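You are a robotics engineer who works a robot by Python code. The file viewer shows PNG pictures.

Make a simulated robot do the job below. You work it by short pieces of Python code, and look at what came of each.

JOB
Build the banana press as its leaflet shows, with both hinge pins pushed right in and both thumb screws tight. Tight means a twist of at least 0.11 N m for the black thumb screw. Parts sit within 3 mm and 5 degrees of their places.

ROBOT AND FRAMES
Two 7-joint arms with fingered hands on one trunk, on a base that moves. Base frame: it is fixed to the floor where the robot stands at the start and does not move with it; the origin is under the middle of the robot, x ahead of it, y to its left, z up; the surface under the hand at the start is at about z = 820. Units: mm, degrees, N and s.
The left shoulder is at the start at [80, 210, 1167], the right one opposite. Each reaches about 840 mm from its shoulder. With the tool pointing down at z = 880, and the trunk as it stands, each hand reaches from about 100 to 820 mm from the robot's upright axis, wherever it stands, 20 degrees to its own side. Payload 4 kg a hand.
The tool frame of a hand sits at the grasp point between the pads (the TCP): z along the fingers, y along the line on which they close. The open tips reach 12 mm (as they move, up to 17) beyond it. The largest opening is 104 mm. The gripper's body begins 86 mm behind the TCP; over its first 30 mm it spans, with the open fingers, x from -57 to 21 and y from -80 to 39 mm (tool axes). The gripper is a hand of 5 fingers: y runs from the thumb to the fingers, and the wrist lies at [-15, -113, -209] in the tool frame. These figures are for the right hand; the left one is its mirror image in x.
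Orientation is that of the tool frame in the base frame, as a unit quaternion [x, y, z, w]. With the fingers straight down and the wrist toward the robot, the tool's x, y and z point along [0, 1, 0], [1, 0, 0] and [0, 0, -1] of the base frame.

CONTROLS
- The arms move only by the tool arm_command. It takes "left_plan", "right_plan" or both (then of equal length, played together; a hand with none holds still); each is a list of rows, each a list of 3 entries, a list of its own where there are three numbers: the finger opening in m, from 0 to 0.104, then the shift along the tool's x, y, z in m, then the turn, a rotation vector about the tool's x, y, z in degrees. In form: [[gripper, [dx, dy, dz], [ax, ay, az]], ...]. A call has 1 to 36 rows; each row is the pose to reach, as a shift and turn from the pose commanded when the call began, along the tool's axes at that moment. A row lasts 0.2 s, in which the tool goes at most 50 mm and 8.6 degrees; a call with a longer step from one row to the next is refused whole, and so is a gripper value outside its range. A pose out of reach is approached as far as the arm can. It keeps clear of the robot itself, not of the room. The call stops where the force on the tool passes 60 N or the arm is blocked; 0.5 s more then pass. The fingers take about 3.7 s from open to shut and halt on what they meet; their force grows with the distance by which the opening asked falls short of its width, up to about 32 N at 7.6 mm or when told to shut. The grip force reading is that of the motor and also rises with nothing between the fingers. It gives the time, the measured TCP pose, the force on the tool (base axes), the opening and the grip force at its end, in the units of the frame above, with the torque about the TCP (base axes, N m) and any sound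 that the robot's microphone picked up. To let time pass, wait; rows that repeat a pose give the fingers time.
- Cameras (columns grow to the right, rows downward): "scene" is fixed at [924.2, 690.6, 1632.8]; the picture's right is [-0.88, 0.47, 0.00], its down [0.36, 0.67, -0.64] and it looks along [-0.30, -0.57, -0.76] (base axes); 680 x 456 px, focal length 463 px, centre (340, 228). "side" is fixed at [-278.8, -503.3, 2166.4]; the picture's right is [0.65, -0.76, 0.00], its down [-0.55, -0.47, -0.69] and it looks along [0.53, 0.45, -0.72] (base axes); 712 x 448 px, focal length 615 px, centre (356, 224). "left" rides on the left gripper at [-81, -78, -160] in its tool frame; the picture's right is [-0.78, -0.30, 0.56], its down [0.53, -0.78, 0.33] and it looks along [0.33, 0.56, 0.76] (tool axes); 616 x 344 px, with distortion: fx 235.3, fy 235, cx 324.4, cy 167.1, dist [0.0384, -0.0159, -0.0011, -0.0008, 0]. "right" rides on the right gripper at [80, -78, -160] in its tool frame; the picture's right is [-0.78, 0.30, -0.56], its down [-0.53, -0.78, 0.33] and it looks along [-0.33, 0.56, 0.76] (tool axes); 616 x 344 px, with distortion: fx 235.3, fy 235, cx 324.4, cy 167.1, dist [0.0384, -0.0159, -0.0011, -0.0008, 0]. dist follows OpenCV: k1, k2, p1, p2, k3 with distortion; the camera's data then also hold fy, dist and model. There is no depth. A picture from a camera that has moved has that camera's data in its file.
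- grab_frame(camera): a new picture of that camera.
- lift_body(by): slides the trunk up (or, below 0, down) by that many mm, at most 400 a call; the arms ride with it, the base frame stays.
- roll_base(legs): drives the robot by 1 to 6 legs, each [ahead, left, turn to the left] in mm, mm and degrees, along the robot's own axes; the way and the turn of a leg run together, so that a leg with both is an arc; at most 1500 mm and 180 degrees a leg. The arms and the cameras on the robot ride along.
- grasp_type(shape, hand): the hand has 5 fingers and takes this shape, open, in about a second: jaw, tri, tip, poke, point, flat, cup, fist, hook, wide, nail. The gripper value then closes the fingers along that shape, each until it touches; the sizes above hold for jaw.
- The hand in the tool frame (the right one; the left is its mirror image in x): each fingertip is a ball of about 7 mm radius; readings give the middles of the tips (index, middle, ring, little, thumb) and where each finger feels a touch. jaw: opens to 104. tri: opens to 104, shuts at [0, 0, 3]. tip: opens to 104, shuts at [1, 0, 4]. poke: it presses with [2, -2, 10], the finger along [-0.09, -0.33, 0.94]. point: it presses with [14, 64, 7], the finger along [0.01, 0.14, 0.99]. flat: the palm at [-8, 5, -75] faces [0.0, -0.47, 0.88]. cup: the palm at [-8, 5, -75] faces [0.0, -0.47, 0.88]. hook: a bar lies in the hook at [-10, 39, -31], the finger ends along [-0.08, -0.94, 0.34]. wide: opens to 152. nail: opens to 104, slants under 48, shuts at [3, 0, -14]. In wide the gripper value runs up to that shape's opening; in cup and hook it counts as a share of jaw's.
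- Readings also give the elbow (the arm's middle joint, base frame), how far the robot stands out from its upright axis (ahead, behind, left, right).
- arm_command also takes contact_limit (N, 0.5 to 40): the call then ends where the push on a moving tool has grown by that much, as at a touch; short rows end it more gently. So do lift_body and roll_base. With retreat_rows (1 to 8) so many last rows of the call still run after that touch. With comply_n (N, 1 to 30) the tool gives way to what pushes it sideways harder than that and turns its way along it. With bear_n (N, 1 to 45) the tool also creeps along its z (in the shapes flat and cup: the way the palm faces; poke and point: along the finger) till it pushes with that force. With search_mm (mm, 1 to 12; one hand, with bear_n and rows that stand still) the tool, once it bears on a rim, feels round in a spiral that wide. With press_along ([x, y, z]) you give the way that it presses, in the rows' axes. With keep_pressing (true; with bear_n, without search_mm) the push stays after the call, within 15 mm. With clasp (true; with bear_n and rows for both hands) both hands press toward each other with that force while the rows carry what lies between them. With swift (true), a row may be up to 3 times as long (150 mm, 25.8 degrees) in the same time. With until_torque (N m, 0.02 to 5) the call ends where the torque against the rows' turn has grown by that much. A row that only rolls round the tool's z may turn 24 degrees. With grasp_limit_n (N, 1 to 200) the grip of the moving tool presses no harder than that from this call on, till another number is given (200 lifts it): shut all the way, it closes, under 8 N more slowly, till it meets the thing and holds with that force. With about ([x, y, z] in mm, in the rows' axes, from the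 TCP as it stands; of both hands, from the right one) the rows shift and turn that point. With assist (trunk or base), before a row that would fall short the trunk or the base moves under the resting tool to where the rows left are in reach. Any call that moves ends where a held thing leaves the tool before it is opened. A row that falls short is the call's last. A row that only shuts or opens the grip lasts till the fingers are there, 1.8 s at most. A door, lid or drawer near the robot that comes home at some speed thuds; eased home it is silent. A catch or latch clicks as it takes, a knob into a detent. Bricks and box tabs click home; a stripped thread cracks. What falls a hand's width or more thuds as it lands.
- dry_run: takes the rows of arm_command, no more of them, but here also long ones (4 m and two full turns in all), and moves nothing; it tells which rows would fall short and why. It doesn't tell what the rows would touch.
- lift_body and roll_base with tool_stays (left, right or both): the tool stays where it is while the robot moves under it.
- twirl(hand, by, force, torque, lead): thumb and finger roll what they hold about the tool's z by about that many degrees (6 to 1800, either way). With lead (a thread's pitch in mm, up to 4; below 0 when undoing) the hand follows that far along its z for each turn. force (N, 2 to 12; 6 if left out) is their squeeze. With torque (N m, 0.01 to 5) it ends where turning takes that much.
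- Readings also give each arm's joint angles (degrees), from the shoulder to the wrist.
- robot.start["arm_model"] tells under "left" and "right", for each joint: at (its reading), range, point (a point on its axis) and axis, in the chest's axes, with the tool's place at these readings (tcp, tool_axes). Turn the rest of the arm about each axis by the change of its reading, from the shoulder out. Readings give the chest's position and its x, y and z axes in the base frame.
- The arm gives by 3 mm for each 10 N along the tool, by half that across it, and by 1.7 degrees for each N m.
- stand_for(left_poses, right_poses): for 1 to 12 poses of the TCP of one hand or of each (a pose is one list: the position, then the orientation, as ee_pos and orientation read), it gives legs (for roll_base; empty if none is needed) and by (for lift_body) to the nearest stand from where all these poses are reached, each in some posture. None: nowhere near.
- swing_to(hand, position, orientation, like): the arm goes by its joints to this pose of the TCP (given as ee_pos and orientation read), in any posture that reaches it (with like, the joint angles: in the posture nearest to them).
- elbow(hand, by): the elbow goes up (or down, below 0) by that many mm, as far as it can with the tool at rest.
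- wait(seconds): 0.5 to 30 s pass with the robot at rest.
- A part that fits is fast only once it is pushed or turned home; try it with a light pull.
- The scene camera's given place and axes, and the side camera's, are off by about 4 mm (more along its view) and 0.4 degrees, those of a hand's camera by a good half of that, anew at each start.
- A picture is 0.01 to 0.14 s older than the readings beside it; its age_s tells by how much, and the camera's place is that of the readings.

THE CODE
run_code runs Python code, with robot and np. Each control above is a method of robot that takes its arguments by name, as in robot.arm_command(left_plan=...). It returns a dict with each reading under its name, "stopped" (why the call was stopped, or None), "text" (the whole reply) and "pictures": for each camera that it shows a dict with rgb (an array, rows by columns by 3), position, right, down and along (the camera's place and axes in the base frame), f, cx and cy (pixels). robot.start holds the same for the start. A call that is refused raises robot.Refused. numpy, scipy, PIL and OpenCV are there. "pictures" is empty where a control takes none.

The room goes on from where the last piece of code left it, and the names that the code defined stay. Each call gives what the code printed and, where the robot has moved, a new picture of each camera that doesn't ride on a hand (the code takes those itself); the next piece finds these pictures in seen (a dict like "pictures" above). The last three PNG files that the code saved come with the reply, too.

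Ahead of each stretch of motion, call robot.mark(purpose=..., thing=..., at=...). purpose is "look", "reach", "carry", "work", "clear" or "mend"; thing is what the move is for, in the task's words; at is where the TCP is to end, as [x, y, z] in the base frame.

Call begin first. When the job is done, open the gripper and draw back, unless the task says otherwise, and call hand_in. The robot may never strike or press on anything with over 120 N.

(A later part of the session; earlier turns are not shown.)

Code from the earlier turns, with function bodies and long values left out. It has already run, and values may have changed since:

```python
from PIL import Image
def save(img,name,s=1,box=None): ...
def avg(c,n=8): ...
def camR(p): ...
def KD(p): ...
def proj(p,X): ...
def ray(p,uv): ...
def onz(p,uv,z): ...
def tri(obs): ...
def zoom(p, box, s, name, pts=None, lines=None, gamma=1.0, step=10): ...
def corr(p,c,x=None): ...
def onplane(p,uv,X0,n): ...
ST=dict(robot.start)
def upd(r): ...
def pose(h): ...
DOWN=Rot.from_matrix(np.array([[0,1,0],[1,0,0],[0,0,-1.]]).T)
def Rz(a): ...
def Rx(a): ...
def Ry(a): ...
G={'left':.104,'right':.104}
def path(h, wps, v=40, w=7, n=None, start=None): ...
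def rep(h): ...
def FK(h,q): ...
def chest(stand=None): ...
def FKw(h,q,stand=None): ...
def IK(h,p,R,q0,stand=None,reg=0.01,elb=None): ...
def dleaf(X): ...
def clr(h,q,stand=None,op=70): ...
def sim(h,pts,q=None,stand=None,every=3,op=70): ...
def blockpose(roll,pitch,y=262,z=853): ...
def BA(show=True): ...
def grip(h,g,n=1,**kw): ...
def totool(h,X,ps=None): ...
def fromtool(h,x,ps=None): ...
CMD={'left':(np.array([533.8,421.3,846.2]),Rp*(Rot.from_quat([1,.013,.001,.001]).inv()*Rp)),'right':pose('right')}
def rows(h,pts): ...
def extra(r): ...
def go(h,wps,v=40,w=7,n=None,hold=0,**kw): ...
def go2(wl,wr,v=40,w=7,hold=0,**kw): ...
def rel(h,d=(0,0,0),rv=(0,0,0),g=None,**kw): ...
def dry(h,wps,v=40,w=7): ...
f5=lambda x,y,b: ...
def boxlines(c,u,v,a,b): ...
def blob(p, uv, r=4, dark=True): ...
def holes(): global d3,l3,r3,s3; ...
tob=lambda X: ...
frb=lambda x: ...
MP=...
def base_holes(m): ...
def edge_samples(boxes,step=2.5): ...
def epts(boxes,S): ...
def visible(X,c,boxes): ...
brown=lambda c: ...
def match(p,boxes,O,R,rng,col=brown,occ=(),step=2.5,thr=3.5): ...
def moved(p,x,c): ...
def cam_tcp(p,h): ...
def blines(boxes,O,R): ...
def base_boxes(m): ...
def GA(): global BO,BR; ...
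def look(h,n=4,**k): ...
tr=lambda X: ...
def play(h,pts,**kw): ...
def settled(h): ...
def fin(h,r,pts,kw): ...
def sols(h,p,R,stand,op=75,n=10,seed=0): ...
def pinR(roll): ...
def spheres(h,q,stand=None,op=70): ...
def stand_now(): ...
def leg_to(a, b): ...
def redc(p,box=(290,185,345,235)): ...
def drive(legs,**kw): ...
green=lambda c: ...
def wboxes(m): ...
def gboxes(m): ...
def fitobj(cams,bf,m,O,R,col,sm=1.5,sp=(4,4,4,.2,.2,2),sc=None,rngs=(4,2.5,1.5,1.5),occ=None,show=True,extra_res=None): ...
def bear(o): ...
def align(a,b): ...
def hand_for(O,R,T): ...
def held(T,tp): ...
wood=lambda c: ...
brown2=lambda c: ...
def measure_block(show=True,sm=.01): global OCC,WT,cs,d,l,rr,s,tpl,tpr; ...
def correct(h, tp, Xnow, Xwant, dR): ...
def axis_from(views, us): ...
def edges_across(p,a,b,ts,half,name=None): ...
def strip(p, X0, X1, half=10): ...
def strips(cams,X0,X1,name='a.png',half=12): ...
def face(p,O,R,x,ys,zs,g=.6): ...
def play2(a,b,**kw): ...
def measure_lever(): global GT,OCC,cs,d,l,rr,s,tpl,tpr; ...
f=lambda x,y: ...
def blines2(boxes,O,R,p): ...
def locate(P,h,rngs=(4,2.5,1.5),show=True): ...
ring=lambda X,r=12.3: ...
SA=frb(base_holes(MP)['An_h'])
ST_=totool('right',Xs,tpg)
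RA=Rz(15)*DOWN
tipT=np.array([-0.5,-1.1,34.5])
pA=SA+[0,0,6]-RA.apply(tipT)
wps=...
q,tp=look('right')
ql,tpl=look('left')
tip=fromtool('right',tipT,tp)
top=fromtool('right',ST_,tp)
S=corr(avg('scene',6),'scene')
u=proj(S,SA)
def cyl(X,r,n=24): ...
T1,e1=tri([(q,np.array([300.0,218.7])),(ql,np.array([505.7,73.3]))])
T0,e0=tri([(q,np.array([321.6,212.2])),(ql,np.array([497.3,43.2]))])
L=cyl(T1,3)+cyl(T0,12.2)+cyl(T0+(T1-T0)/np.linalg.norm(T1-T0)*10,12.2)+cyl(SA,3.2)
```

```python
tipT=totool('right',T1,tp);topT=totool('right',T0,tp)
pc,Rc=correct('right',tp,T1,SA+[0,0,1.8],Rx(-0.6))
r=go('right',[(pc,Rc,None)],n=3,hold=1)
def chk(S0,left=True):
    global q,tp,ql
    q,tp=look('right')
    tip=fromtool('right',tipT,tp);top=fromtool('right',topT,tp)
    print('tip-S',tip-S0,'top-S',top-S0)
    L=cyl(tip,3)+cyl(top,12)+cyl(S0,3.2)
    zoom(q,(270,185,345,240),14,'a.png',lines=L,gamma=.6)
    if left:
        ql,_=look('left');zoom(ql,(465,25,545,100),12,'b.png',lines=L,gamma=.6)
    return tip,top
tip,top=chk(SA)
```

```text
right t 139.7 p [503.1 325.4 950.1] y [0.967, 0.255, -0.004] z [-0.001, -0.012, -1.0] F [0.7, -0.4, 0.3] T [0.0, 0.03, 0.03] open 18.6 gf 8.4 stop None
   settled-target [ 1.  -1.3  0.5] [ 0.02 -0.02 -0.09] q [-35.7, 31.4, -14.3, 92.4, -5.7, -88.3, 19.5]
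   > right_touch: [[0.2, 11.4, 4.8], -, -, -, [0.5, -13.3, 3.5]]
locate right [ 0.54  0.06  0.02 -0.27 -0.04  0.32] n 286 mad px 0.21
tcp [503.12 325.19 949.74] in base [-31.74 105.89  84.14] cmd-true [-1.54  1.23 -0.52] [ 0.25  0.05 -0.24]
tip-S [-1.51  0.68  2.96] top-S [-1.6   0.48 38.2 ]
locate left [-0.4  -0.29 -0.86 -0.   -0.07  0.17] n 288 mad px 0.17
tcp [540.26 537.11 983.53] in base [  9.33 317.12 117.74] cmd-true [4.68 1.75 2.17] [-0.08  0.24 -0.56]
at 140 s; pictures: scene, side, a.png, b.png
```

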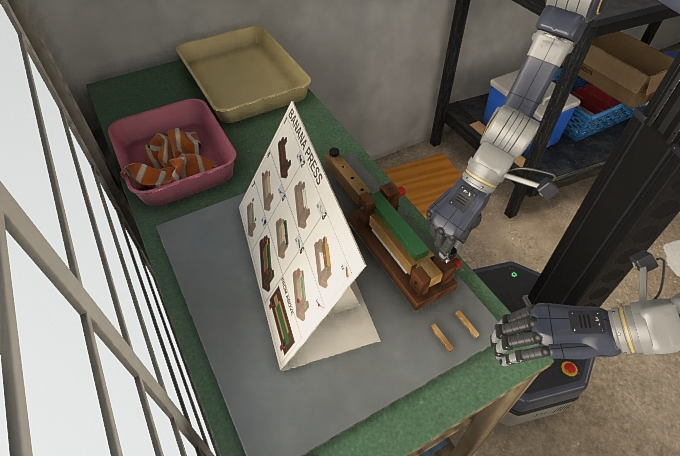

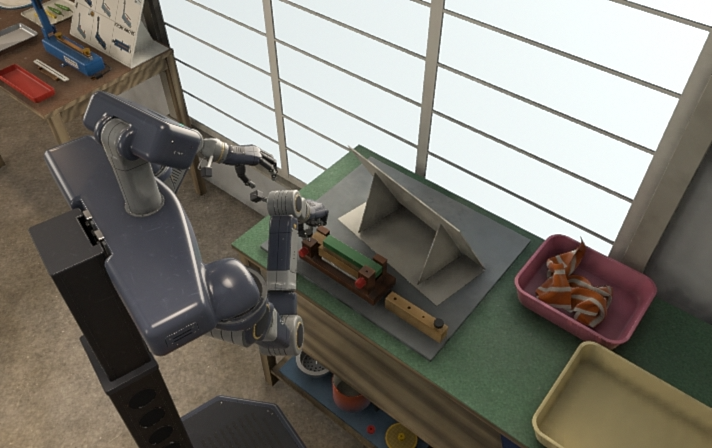

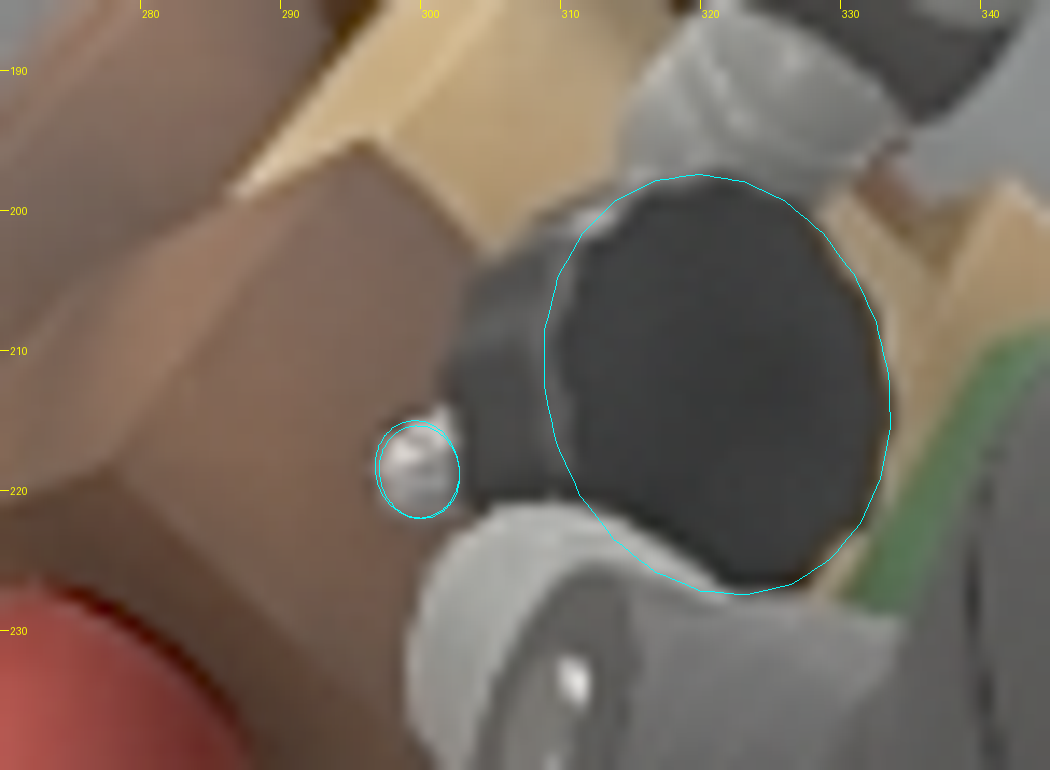

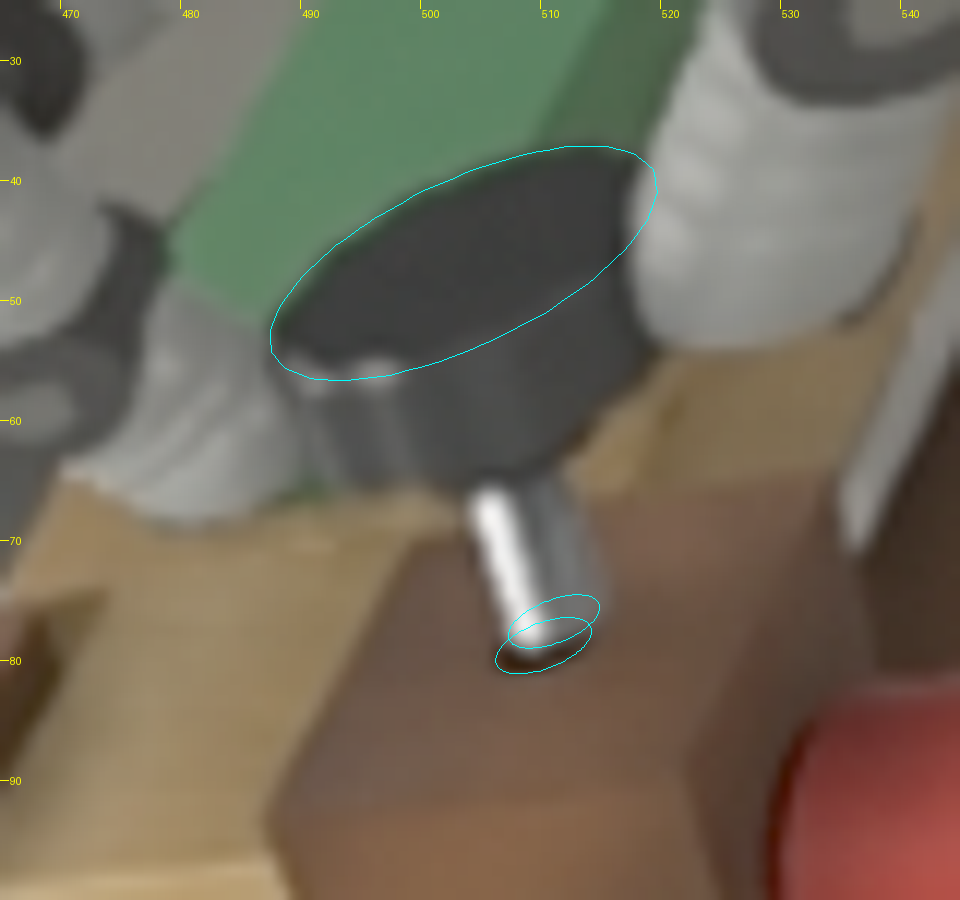

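```python
p0,R0c=CMD['right']
d=np.array([1.2,-0.55,0])
r=go('right',[(p0+d+[0,0,-1.5],None,None),(p0+d+[0,0,-5],None,None),(p0+d+[0,0,-22],None,None)],v=1.5,contact_limit=3)
tip,top=chk(SA)
```

```text
right t 141.5 p [503.1 326.2 947.9] y [0.967, 0.255, -0.004] z [-0.001, -0.012, -1.0] F [0.5, 0.0, 1.1] T [-0.02, 0.0, 0.01] open 18.6 gf 9.2 stop stopped in row 7 (right hand): the force on the tool changed by as much as was asked; the commanded pose now lies on the row's line, as far along as the tool got
   settled-target [ 2.32  1.06 19.74] [ 0.11 -0.09  0.02] q [-35.7, 31.3, -14.4, 92.0, -5.7, -87.9, 19.6]
   > right_touch: [[0.0, 11.0, 4.6], -, -, -, [-0.8, -13.0, 2.6]]
   > stopped in row 7 (right hand): the force on the tool changed by as much as was asked; the commanded pose now lies on the row's line, as far along as the tool got
locate right [-0.88 -1.03  0.05 -0.21  0.03  0.24] n 286 mad px 0.24
tcp [504.22 325.9  947.01] in base [-30.62 106.58  81.41] cmd-true [-1.45 -0.03 -0.16] [ 0.1   0.06 -0.26]
tip-S [-0.4   1.48  0.23] top-S [-0.5   1.19 35.47]
locate left [-0.31 -0.42 -0.87  0.03 -0.08  0.18] n 285 mad px 0.17
tcp [540.43 536.87 983.5 ] in base [  9.5  316.87 117.71] cmd-true [4.51 2.   2.2 ] [-0.11  0.24 -0.56]
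at 142 s; pictures: scene, side, a.png, b.png
```

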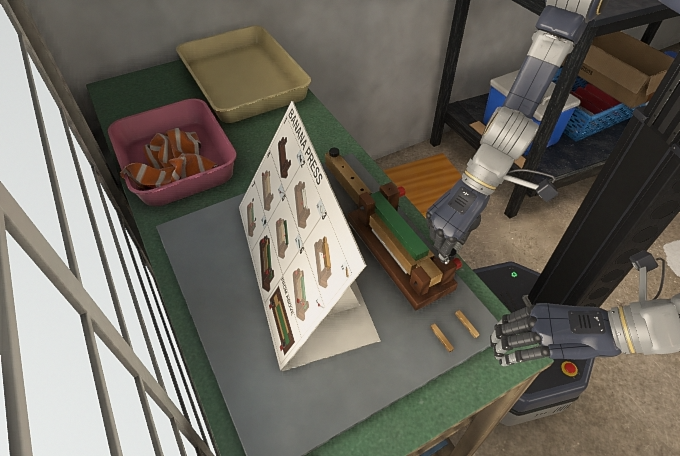

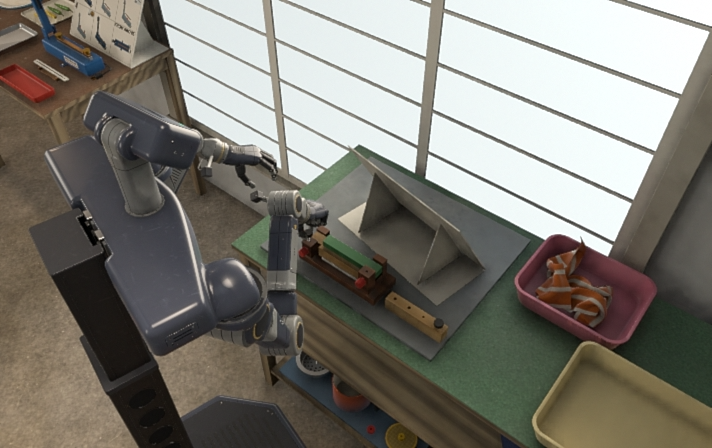

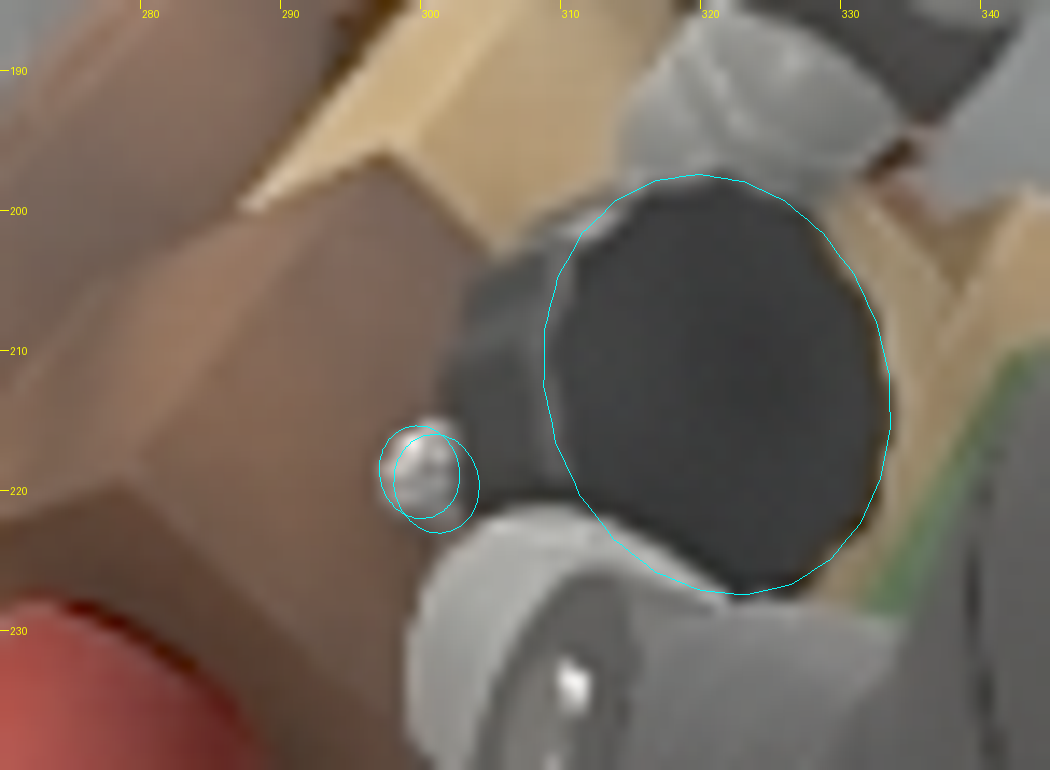

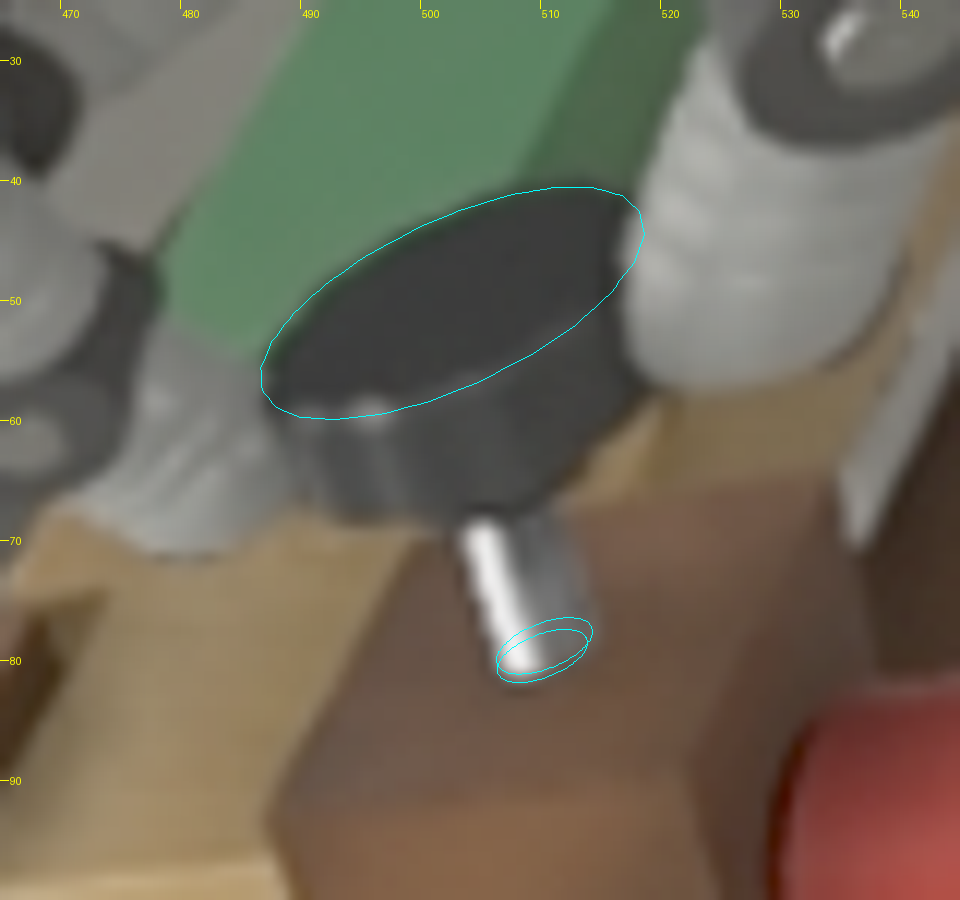

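```python
p0,R0c=CMD['right']
d=np.array([0.3,-1.3,0])
r=go('right',[(p0+d+[0,0,0.2],None,None),(p0+d+[0,0,-3],None,None),(p0+d+[0,0,-19],None,None)],v=1.2,contact_limit=3)
tip,top=chk(SA)
```

```text
right t 145.3 p [504.3 325.2 934.1] y [0.967, 0.255, -0.004] z [-0.001, -0.012, -1.0] F [0.5, 0.3, 0.5] T [0.0, -0.04, 0.0] open 16.7 gf 9.1 stop stopped in row 16 (right hand): the force on the tool changed by as much as was asked; the commanded pose now lies on the row's line, as far along as the tool got
   settled-target [0.71 0.33 6.19] [ 0.11 -0.02  0.  ] q [-35.6, 29.7, -14.5, 91.2, -6.0, -85.5, 19.9]
   > right_touch: [[0.2, 11.4, 4.8], -, -, -, [-0.6, -12.4, 3.3]]
   > stopped in row 16 (right hand): the force on the tool changed by as much as was asked; the commanded pose now lies on the row's line, as far along as the tool got
locate right [ 0.67  0.4  -1.13 -0.14 -0.01  0.24] n 264 mad px 0.19
tcp [504.45 325.31 932.91] in base [-30.39 105.97  67.31] cmd-true [-1.38 -0.74  1.13] [ 0.03  0.03 -0.24]
tip-S [ -0.19   0.94 -13.87] top-S [-0.27  0.6  21.37]
locate left [-0.42 -0.22 -0.86  0.    0.    0.2 ] n 269 mad px 0.20
tcp [540.33 536.96 983.53] in base [  9.4  316.96 117.74] cmd-true [4.61 1.91 2.17] [-0.08  0.17 -0.59]
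at 145 s; pictures: scene, side, a.png, b.png
```

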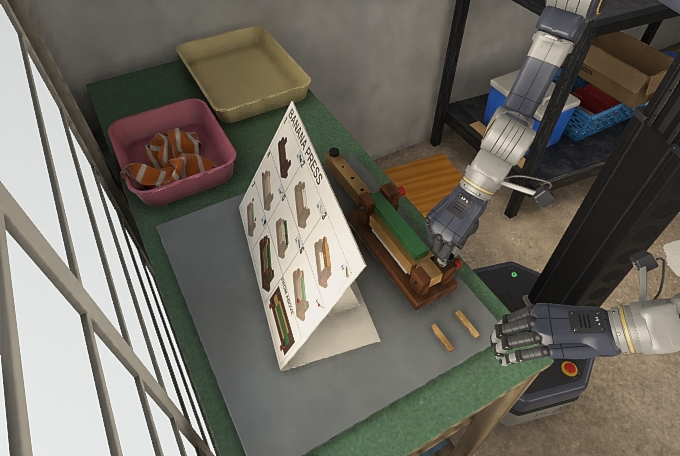

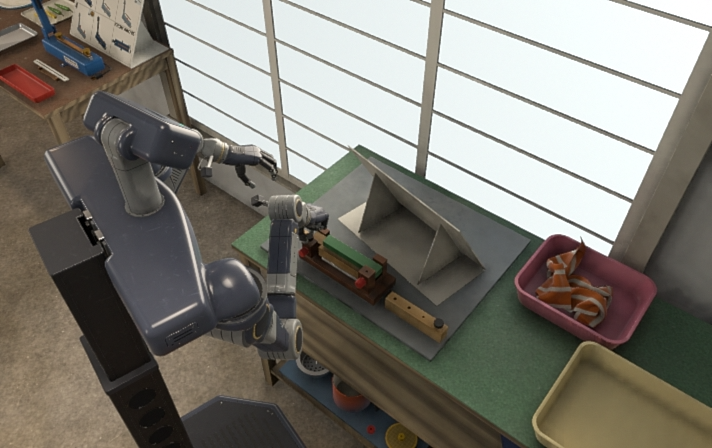

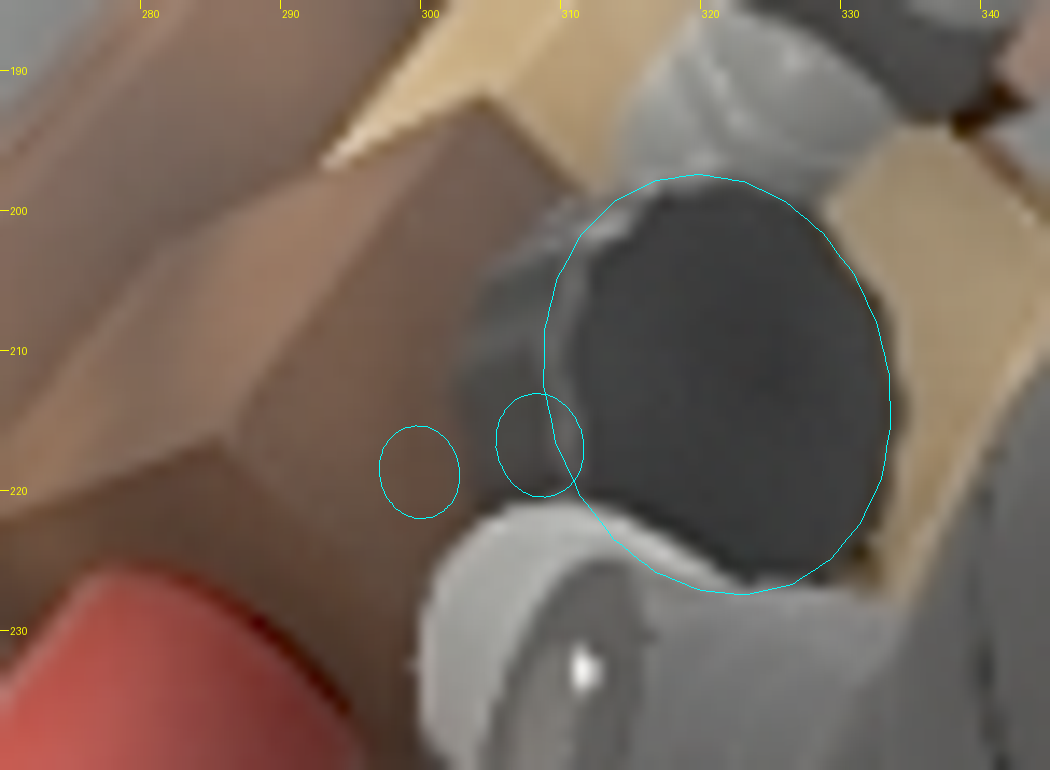

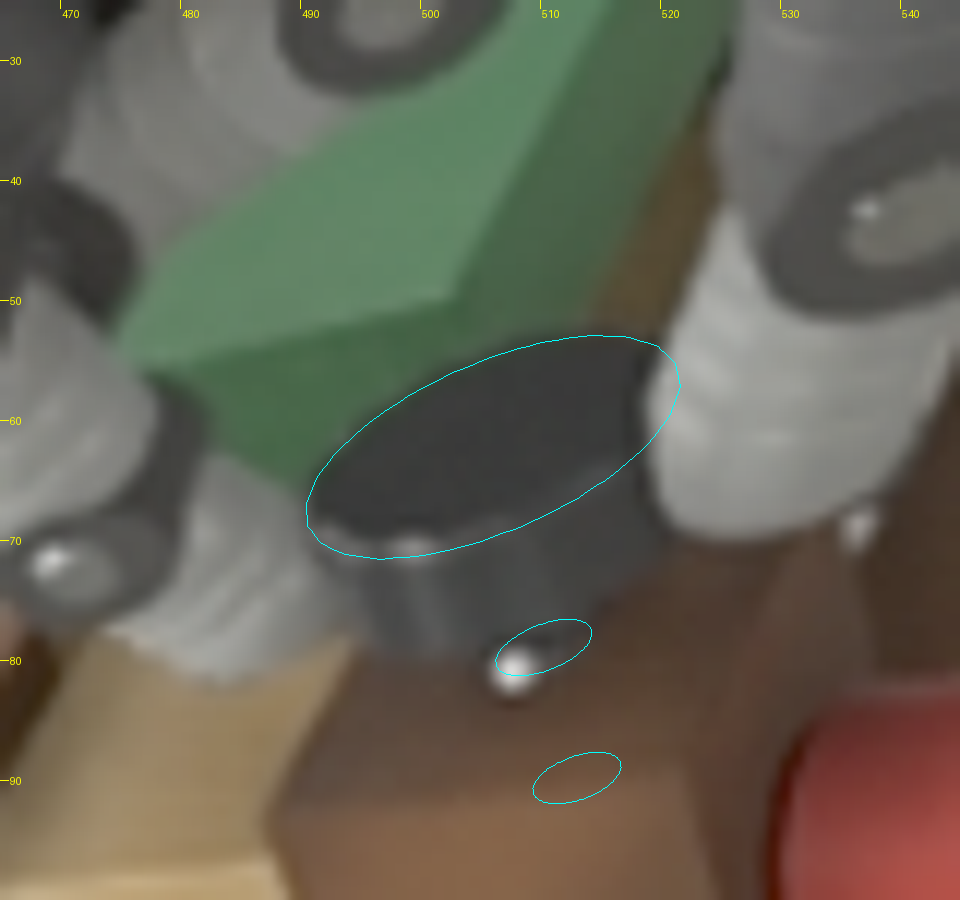

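```python
robot.mark(purpose='work',thing='first thumb screw',at=[504.0,324.5,929.0])
r=robot.twirl(hand='right',by=540,force=8,torque=0.15,lead=1.25)
print(r['text']);upd(r)
tip,top=chk(SA)
```

```text
time: 171.6
left_ee_pos: [540.8, 537.6, 985.9]
left_orientation: [0.884, 0.434, 0.079, 0.155]
left_wrist_force: [0.0, -0.3, 0.2]
left_torque: [0.0, -0.02, -0.01]
left_opening: 47.5
left_grasp_force: 0.1
left_shape: jaw
left_fingertips: [[-5.6, 31.7, 3.9], [11.2, 30.6, 4.3], [26.9, 33.0, 1.5], [42.8, 33.8, -11.5], [-0.2, -31.9, 3.0]]
left_joint angles: [102.1, 25.1, -62.9, 112.3, 67.3, -80.1, -42.3]
left_elbow: [165.9, 611.2, 972.0]
right_ee_pos: [503.5, 324.4, 932.1]
right_orientation: [0.61, 0.792, -0.005, 0.003]
right_wrist_force: [1.0, 0.4, 0.1]
right_torque: [0.0, -0.01, 0.01]
right_opening: 24.0
right_grasp_force: 0.2
right_shape: tip
right_fingertips: [[7.4, 19.8, 4.8], [-9.6, -2.5, -50.7], [-25.1, -5.4, -58.8], [-36.8, -8.4, -65.4], [-6.7, -19.7, 3.1]]
right_joint angles: [-35.5, 29.4, -14.5, 91.1, -6.0, -85.2, 19.8]
right_elbow: [199.4, 126.9, 976.0]
trunk travel left (down, up): [-623.0, 217.0]
robot x, y, heading: [50.4, 309.6, -14.0]
stands out: [487.0, 270.0, 485.0, 298.0]
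chest position: [52.5, 306.3, 1247.9]
chest axes: [[0.9698, -0.2439, -0.0016], [0.2439, 0.9698, -0.0013], [0.0019, 0.0009, 1.0]]
fingers rolled: 542.0
strokes: 13
locate right [ 1.26 -1.76 -0.25 -0.22 -0.07  0.26] n 262 mad px 0.23
tcp [504.26 324.69 930.8 ] in base [-30.59 105.36  65.21] cmd-true [-1.19 -0.12  3.24] [ 0.15  0.08 -0.23]
tip-S [ -0.36   0.25 -15.98] top-S [-0.47 -0.01 19.26]
locate left [-0.49 -0.16 -0.94 -0.02 -0.03  0.2 ] n 272 mad px 0.18
tcp [540.09 537.15 983.58] in base [  9.16 317.16 117.79] cmd-true [4.86 1.71 2.12] [-0.07  0.21 -0.59]
at 172 s; pictures: scene, side, a.png, b.png
```

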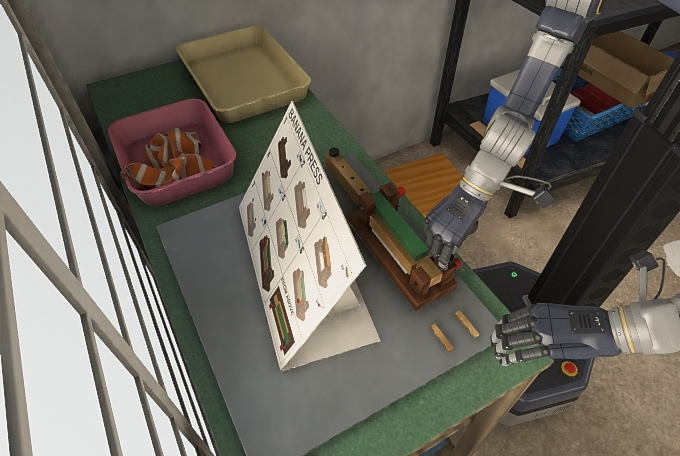

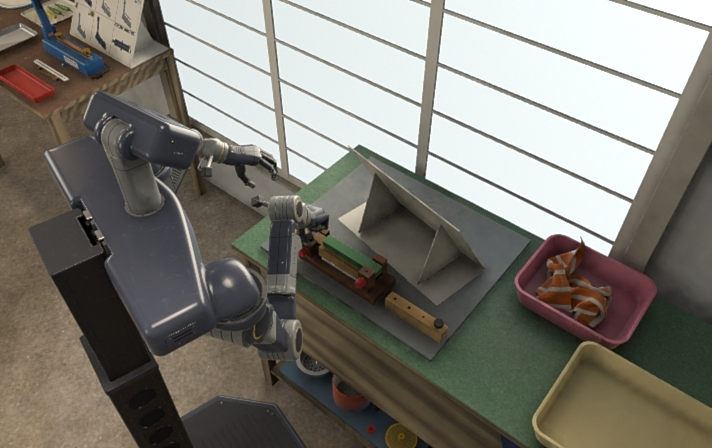

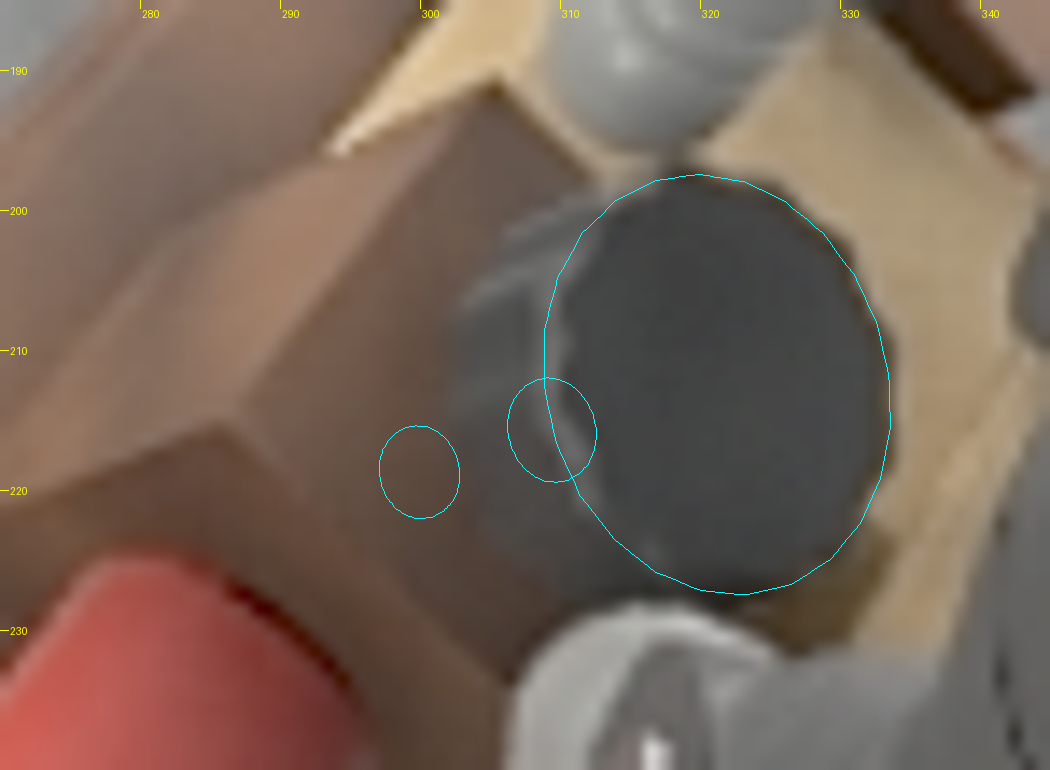

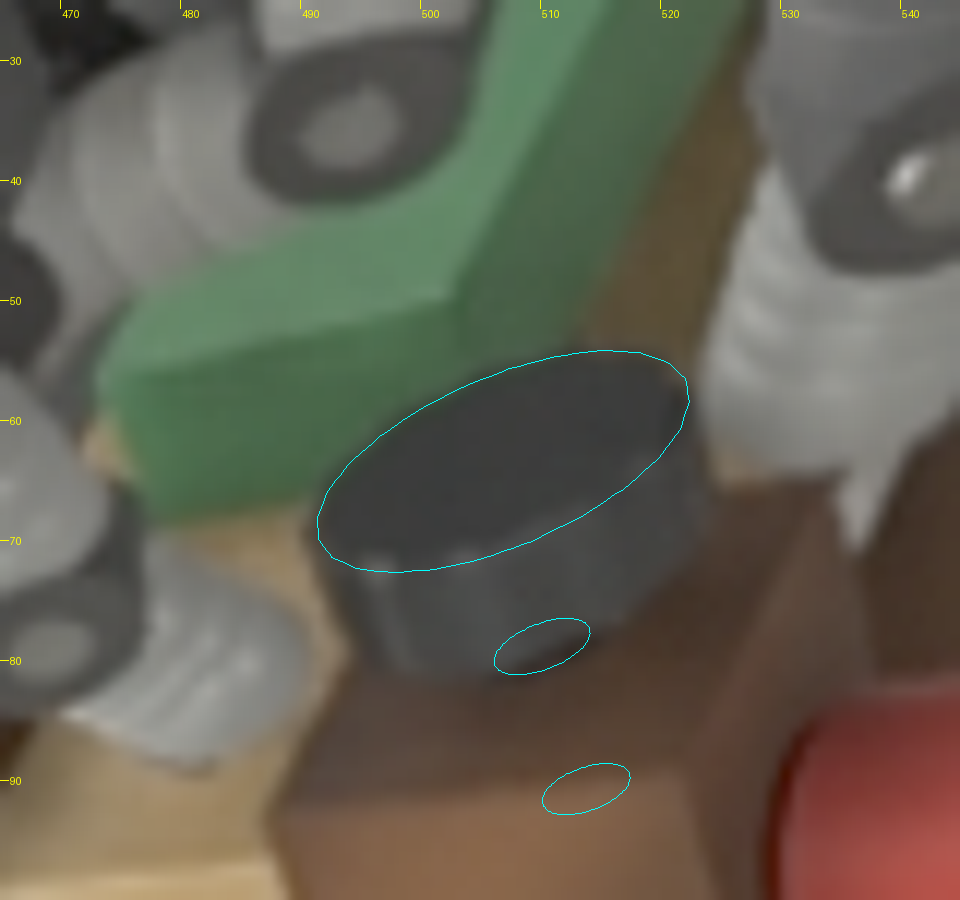

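```python
def tw(**k):
    r=robot.twirl(hand='right',**k);upd(r)
    print('stopped:',r['stopped']);print([l for l in r['text'].split('\n') if not l.startswith(('left_','chest','stands','trunk','robot x','right_joint','right_elbow'))])
    CMD['right']=settled('right');G['right']=ST['right_opening']/1000
    return r
r=tw(by=1200,force=8,torque=0.15,lead=1.25)
tip,top=chk(SA)
```

```text
stopped: the twist at the wrist rose to the torque asked for
['time: 214.9', 'right_ee_pos: [504.5, 326.4, 930.1]', 'right_orientation: [0.898, 0.44, 0.001, 0.003]', 'right_wrist_force: [-0.1, 0.2, 0.8]', 'right_mean force: [0.82, 0.29, -0.03]', 'right_torque: [0.0, 0.0, -0.05]', 'right_opening: 28.9', 'right_grasp_force: 0.0', 'right_shape: tip', 'right_fingertips: [[0.4, 22.1, 4.0], [-8.1, -4.5, -50.1], [-25.1, -5.4, -58.8], [-37.1, -6.6, -65.0], [0.1, -21.4, 2.9]]', 'fingers rolled: 593.0', 'strokes: 15', 'stopped: the twist at the wrist rose to the torque asked for']
locate right [ 0.65  0.06  0.73 -0.09 -0.02  0.1 ] n 231 mad px 0.18
tcp [504.69 325.61 930.41] in base [-30.14 106.27  64.81] cmd-true [-0.65 -0.06 -0.73] [ 0.09  0.02 -0.1 ]
tip-S [  0.32   2.17 -16.39] top-S [-0.48  2.03 18.84]
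locate left [-0.37 -0.25 -0.8   0.01 -0.04  0.18] n 269 mad px 0.20
tcp [540.28 537.05 983.58] in base [  9.35 317.05 117.79] cmd-true [4.66 1.82 2.12] [-0.09  0.21 -0.56]
at 215 s; pictures: scene, side, a.png, b.png
```

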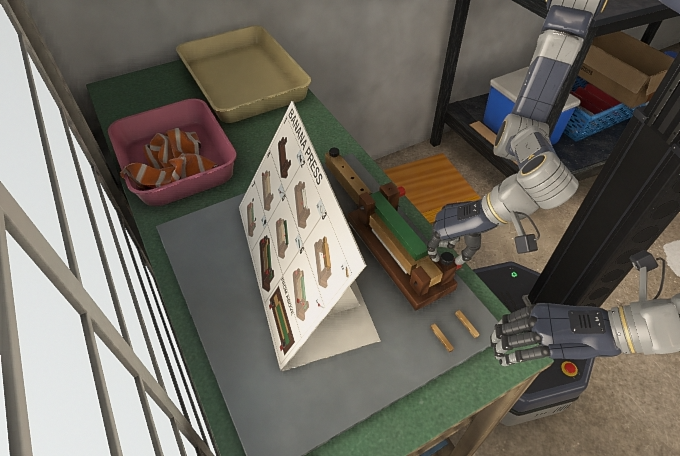

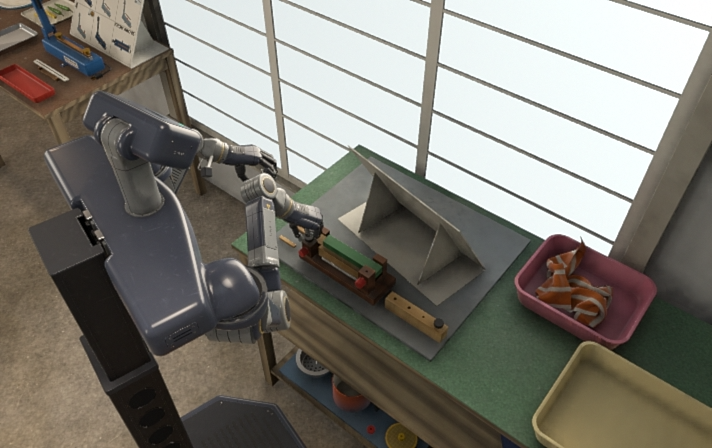

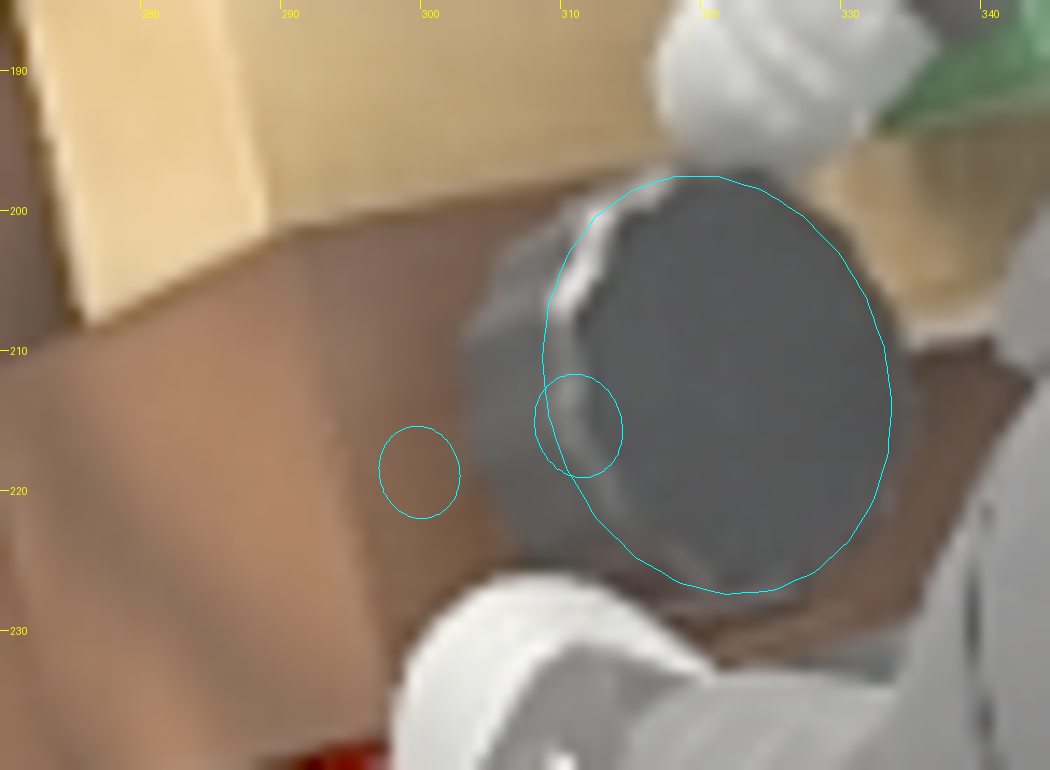

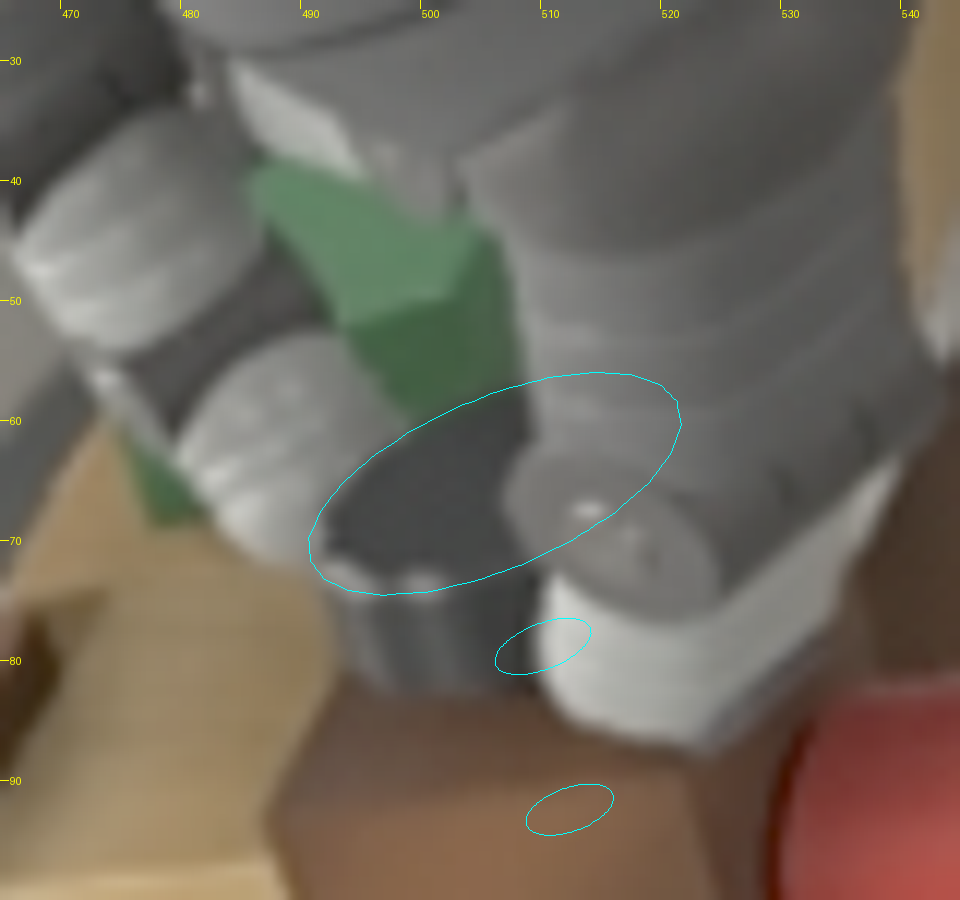

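```python
Image.fromarray(q['rgb']).resize((1232,688),Image.BICUBIC).save('c.png')
for hgt in [17,18,19]:
    print(hgt,proj(q,SA+[0,0,hgt]),proj(ql,SA+[0,0,hgt]))
L=cyl(SA+[0,0,18],12)+cyl(SA+[0,0,8],12)
zoom(q,(280,185,355,240),14,'a.png',lines=L,gamma=.6)
zoom(ql,(465,25,545,100),12,'b.png',lines=L,gamma=.6)
print([fromtool('right',f,tp) for f in ST['right_fingertips']])
print([tob(fromtool('right',f,tp)) for f in ST['right_fingertips']])
print(MP if 'MP' in globals() else None, base_boxes(MP))
```

```text
17 [322.24 211.61] [506.38  65.44]
18 [322.92 211.37] [506.14  64.62]
19 [323.61 211.13] [505.91  63.79]
[array([522.5 , 312.47, 926.59]), array([495.93, 322.27, 980.49]), array([484.83, 309.39, 989.22]), array([476.55, 300.63, 995.44]), array([487.77, 338.68, 927.32])]
[array([-12.58,  92.79,  61.02]), array([-39.01, 103.14, 114.88]), array([-50.35,  90.47, 123.62]), array([-58.79,  81.88, 129.84]), array([-46.81, 119.65,  61.7 ])]
{'un0': np.float64(-45.558704185774516), 'un1': np.float64(-15.740628225219002), 'uf0': np.float64(15.600813497139962), 'uf1': np.float64(34.765349816330584), 'vA0': np.float64(87.49252136626299), 'vA1': np.float64(121.25971198541284), 'vB0': np.float64(-112.28499178105886), 'vB1': np.float64(-78.4213254983854), 'hA': np.float64(47.81753035691421), 'hB': np.float64(72.2280794940067), 'hbr': np.float64(27.976264147282773), 'bu': 48.7, 'bv': 133.2, 'bt': np.float64(23.661250848355976), 'zA': np.float64(26.963527860122007), 'zB': np.float64(50.505239161001), 'uh': np.float64(-31.062445534077334), 'bu0': np.float64(-49.6225153236746), 'bu1': np.float64(47.87928921342253), 'bv0': np.float64(-134.16042370692713), 'bv1': np.float64(133.3366927254617)} [((np.float64(-45.558704185774516), np.float64(87.49252136626299), 0), (np.float64(-15.740628225219002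), np.float64(121.25971198541284), np.float64(47.81753035691421))), ((np.float64(15.600813497139962), np.float64(87.49252136626299), 0), (np.float64(34.765349816330584), np.float64(121.25971198541284), np.float64(47.81753035691421))), ((np.float64(-45.558704185774516), np.float64(-112.28499178105886), 0), (np.float64(-15.740628225219002), np.float64(-78.4213254983854), np.float64(72.2280794940067))), ((np.float64(15.600813497139962), np.float64(-112.28499178105886), 0), (np.float64(34.765349816330584), np.float64(-78.4213254983854), np.float64(72.2280794940067))), ((np.float64(-15.740628225219002), np.float64(-112.28499178105886), 0), (np.float64(15.600813497139962), np.float64(-78.4213254983854), np.float64(27.976264147282773))), ((np.float64(-49.6225153236746), np.float64(-134.16042370692713), np.float64(-23.661250848355976)), (np.float64(47.87928921342253), np.float64(133.3366927254617), 0))]
at 215 s; pictures: c.png, a.png, b.png
```

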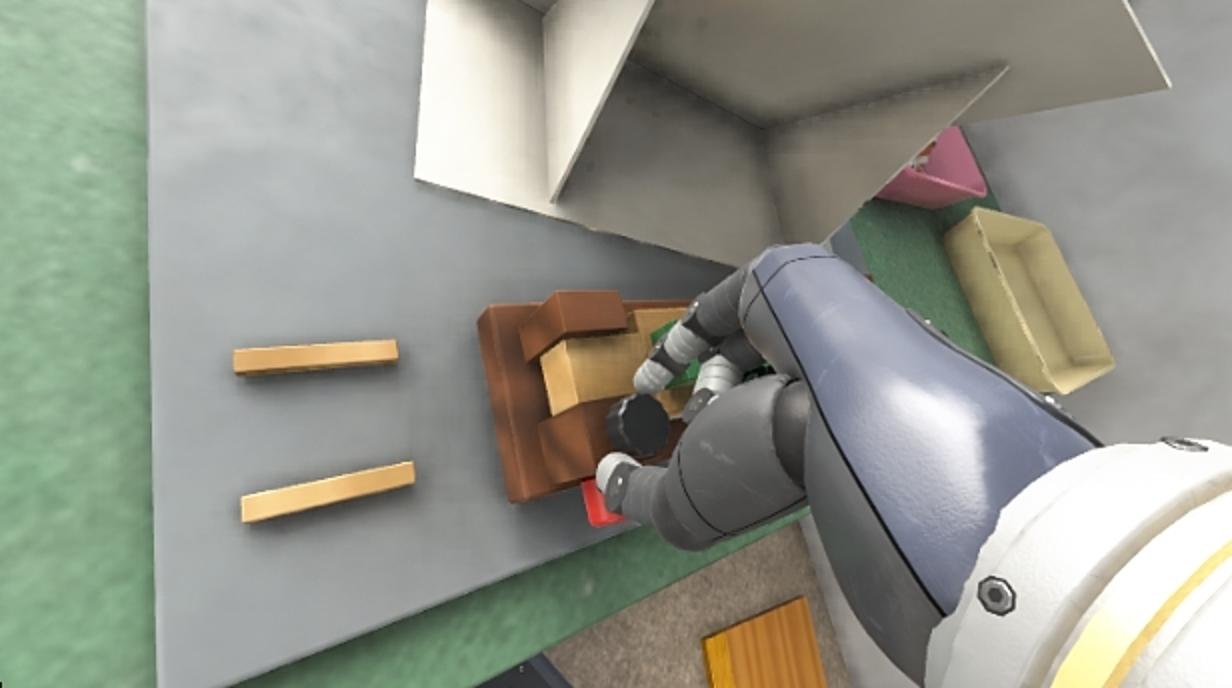

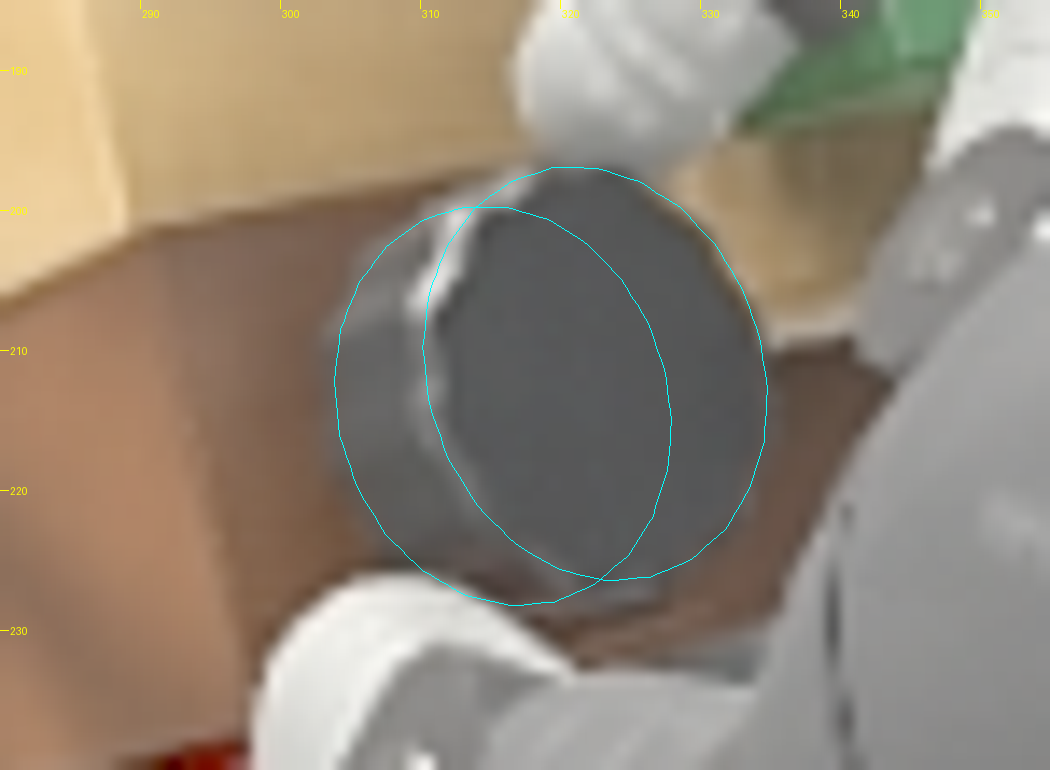

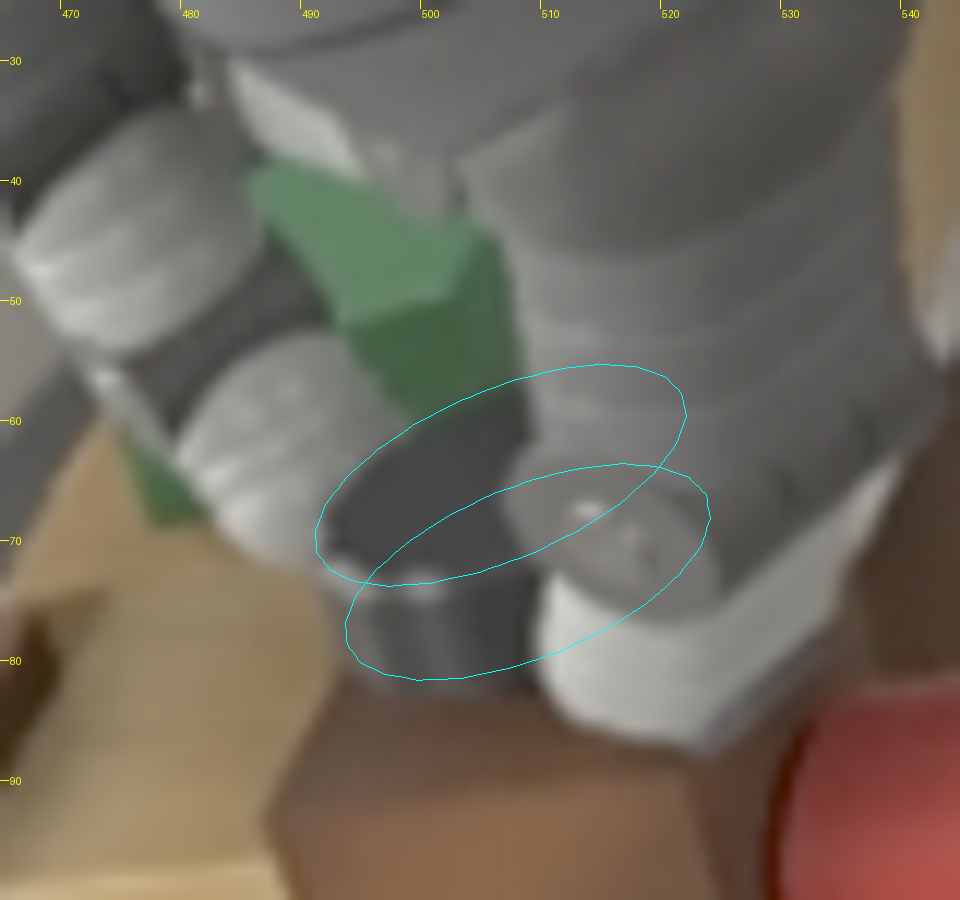

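```python
def ft(n=20):
    F=[];T=[]
    for i in range(n):
        r=robot.grab_frame(camera='right')
        if 'right_torque' not in r: print(r.keys());return
        F.append(r['right_wrist_force']);T.append(r['right_torque'])
    print('t',r.get('time'),'F',np.mean(F,0),np.std(F,0),'T',np.round(np.mean(T,0)*1000),np.round(np.std(T,0)*1000))
    return np.mean(F,0),np.mean(T,0)
FT0=ft()
print(totool('right',SA+[0,0,17.3],tp),ST['right_joint angles'])
p0,R0c=CMD['right']
dry('right',[(p0,Rz(-20)*R0c,None)])
```

```text
dict_keys(['stopped', 'text', 'taken', 'pictures'])
[-2.05  0.44 -0.3 ] [-49.5, 40.1, -11.7, 73.4, -30.7, -105.1, 72.2]
every row is in reach
right fingertips at the last pose, as now bent (base frame): [[516.0, 307.0, 926.0], [495.0, 326.0, 980.0], [480.0, 317.0, 989.0], [469.0, 313.0, 995.0], [493.0, 344.0, 927.0]]
at 215 s; pictures: scene, side
```

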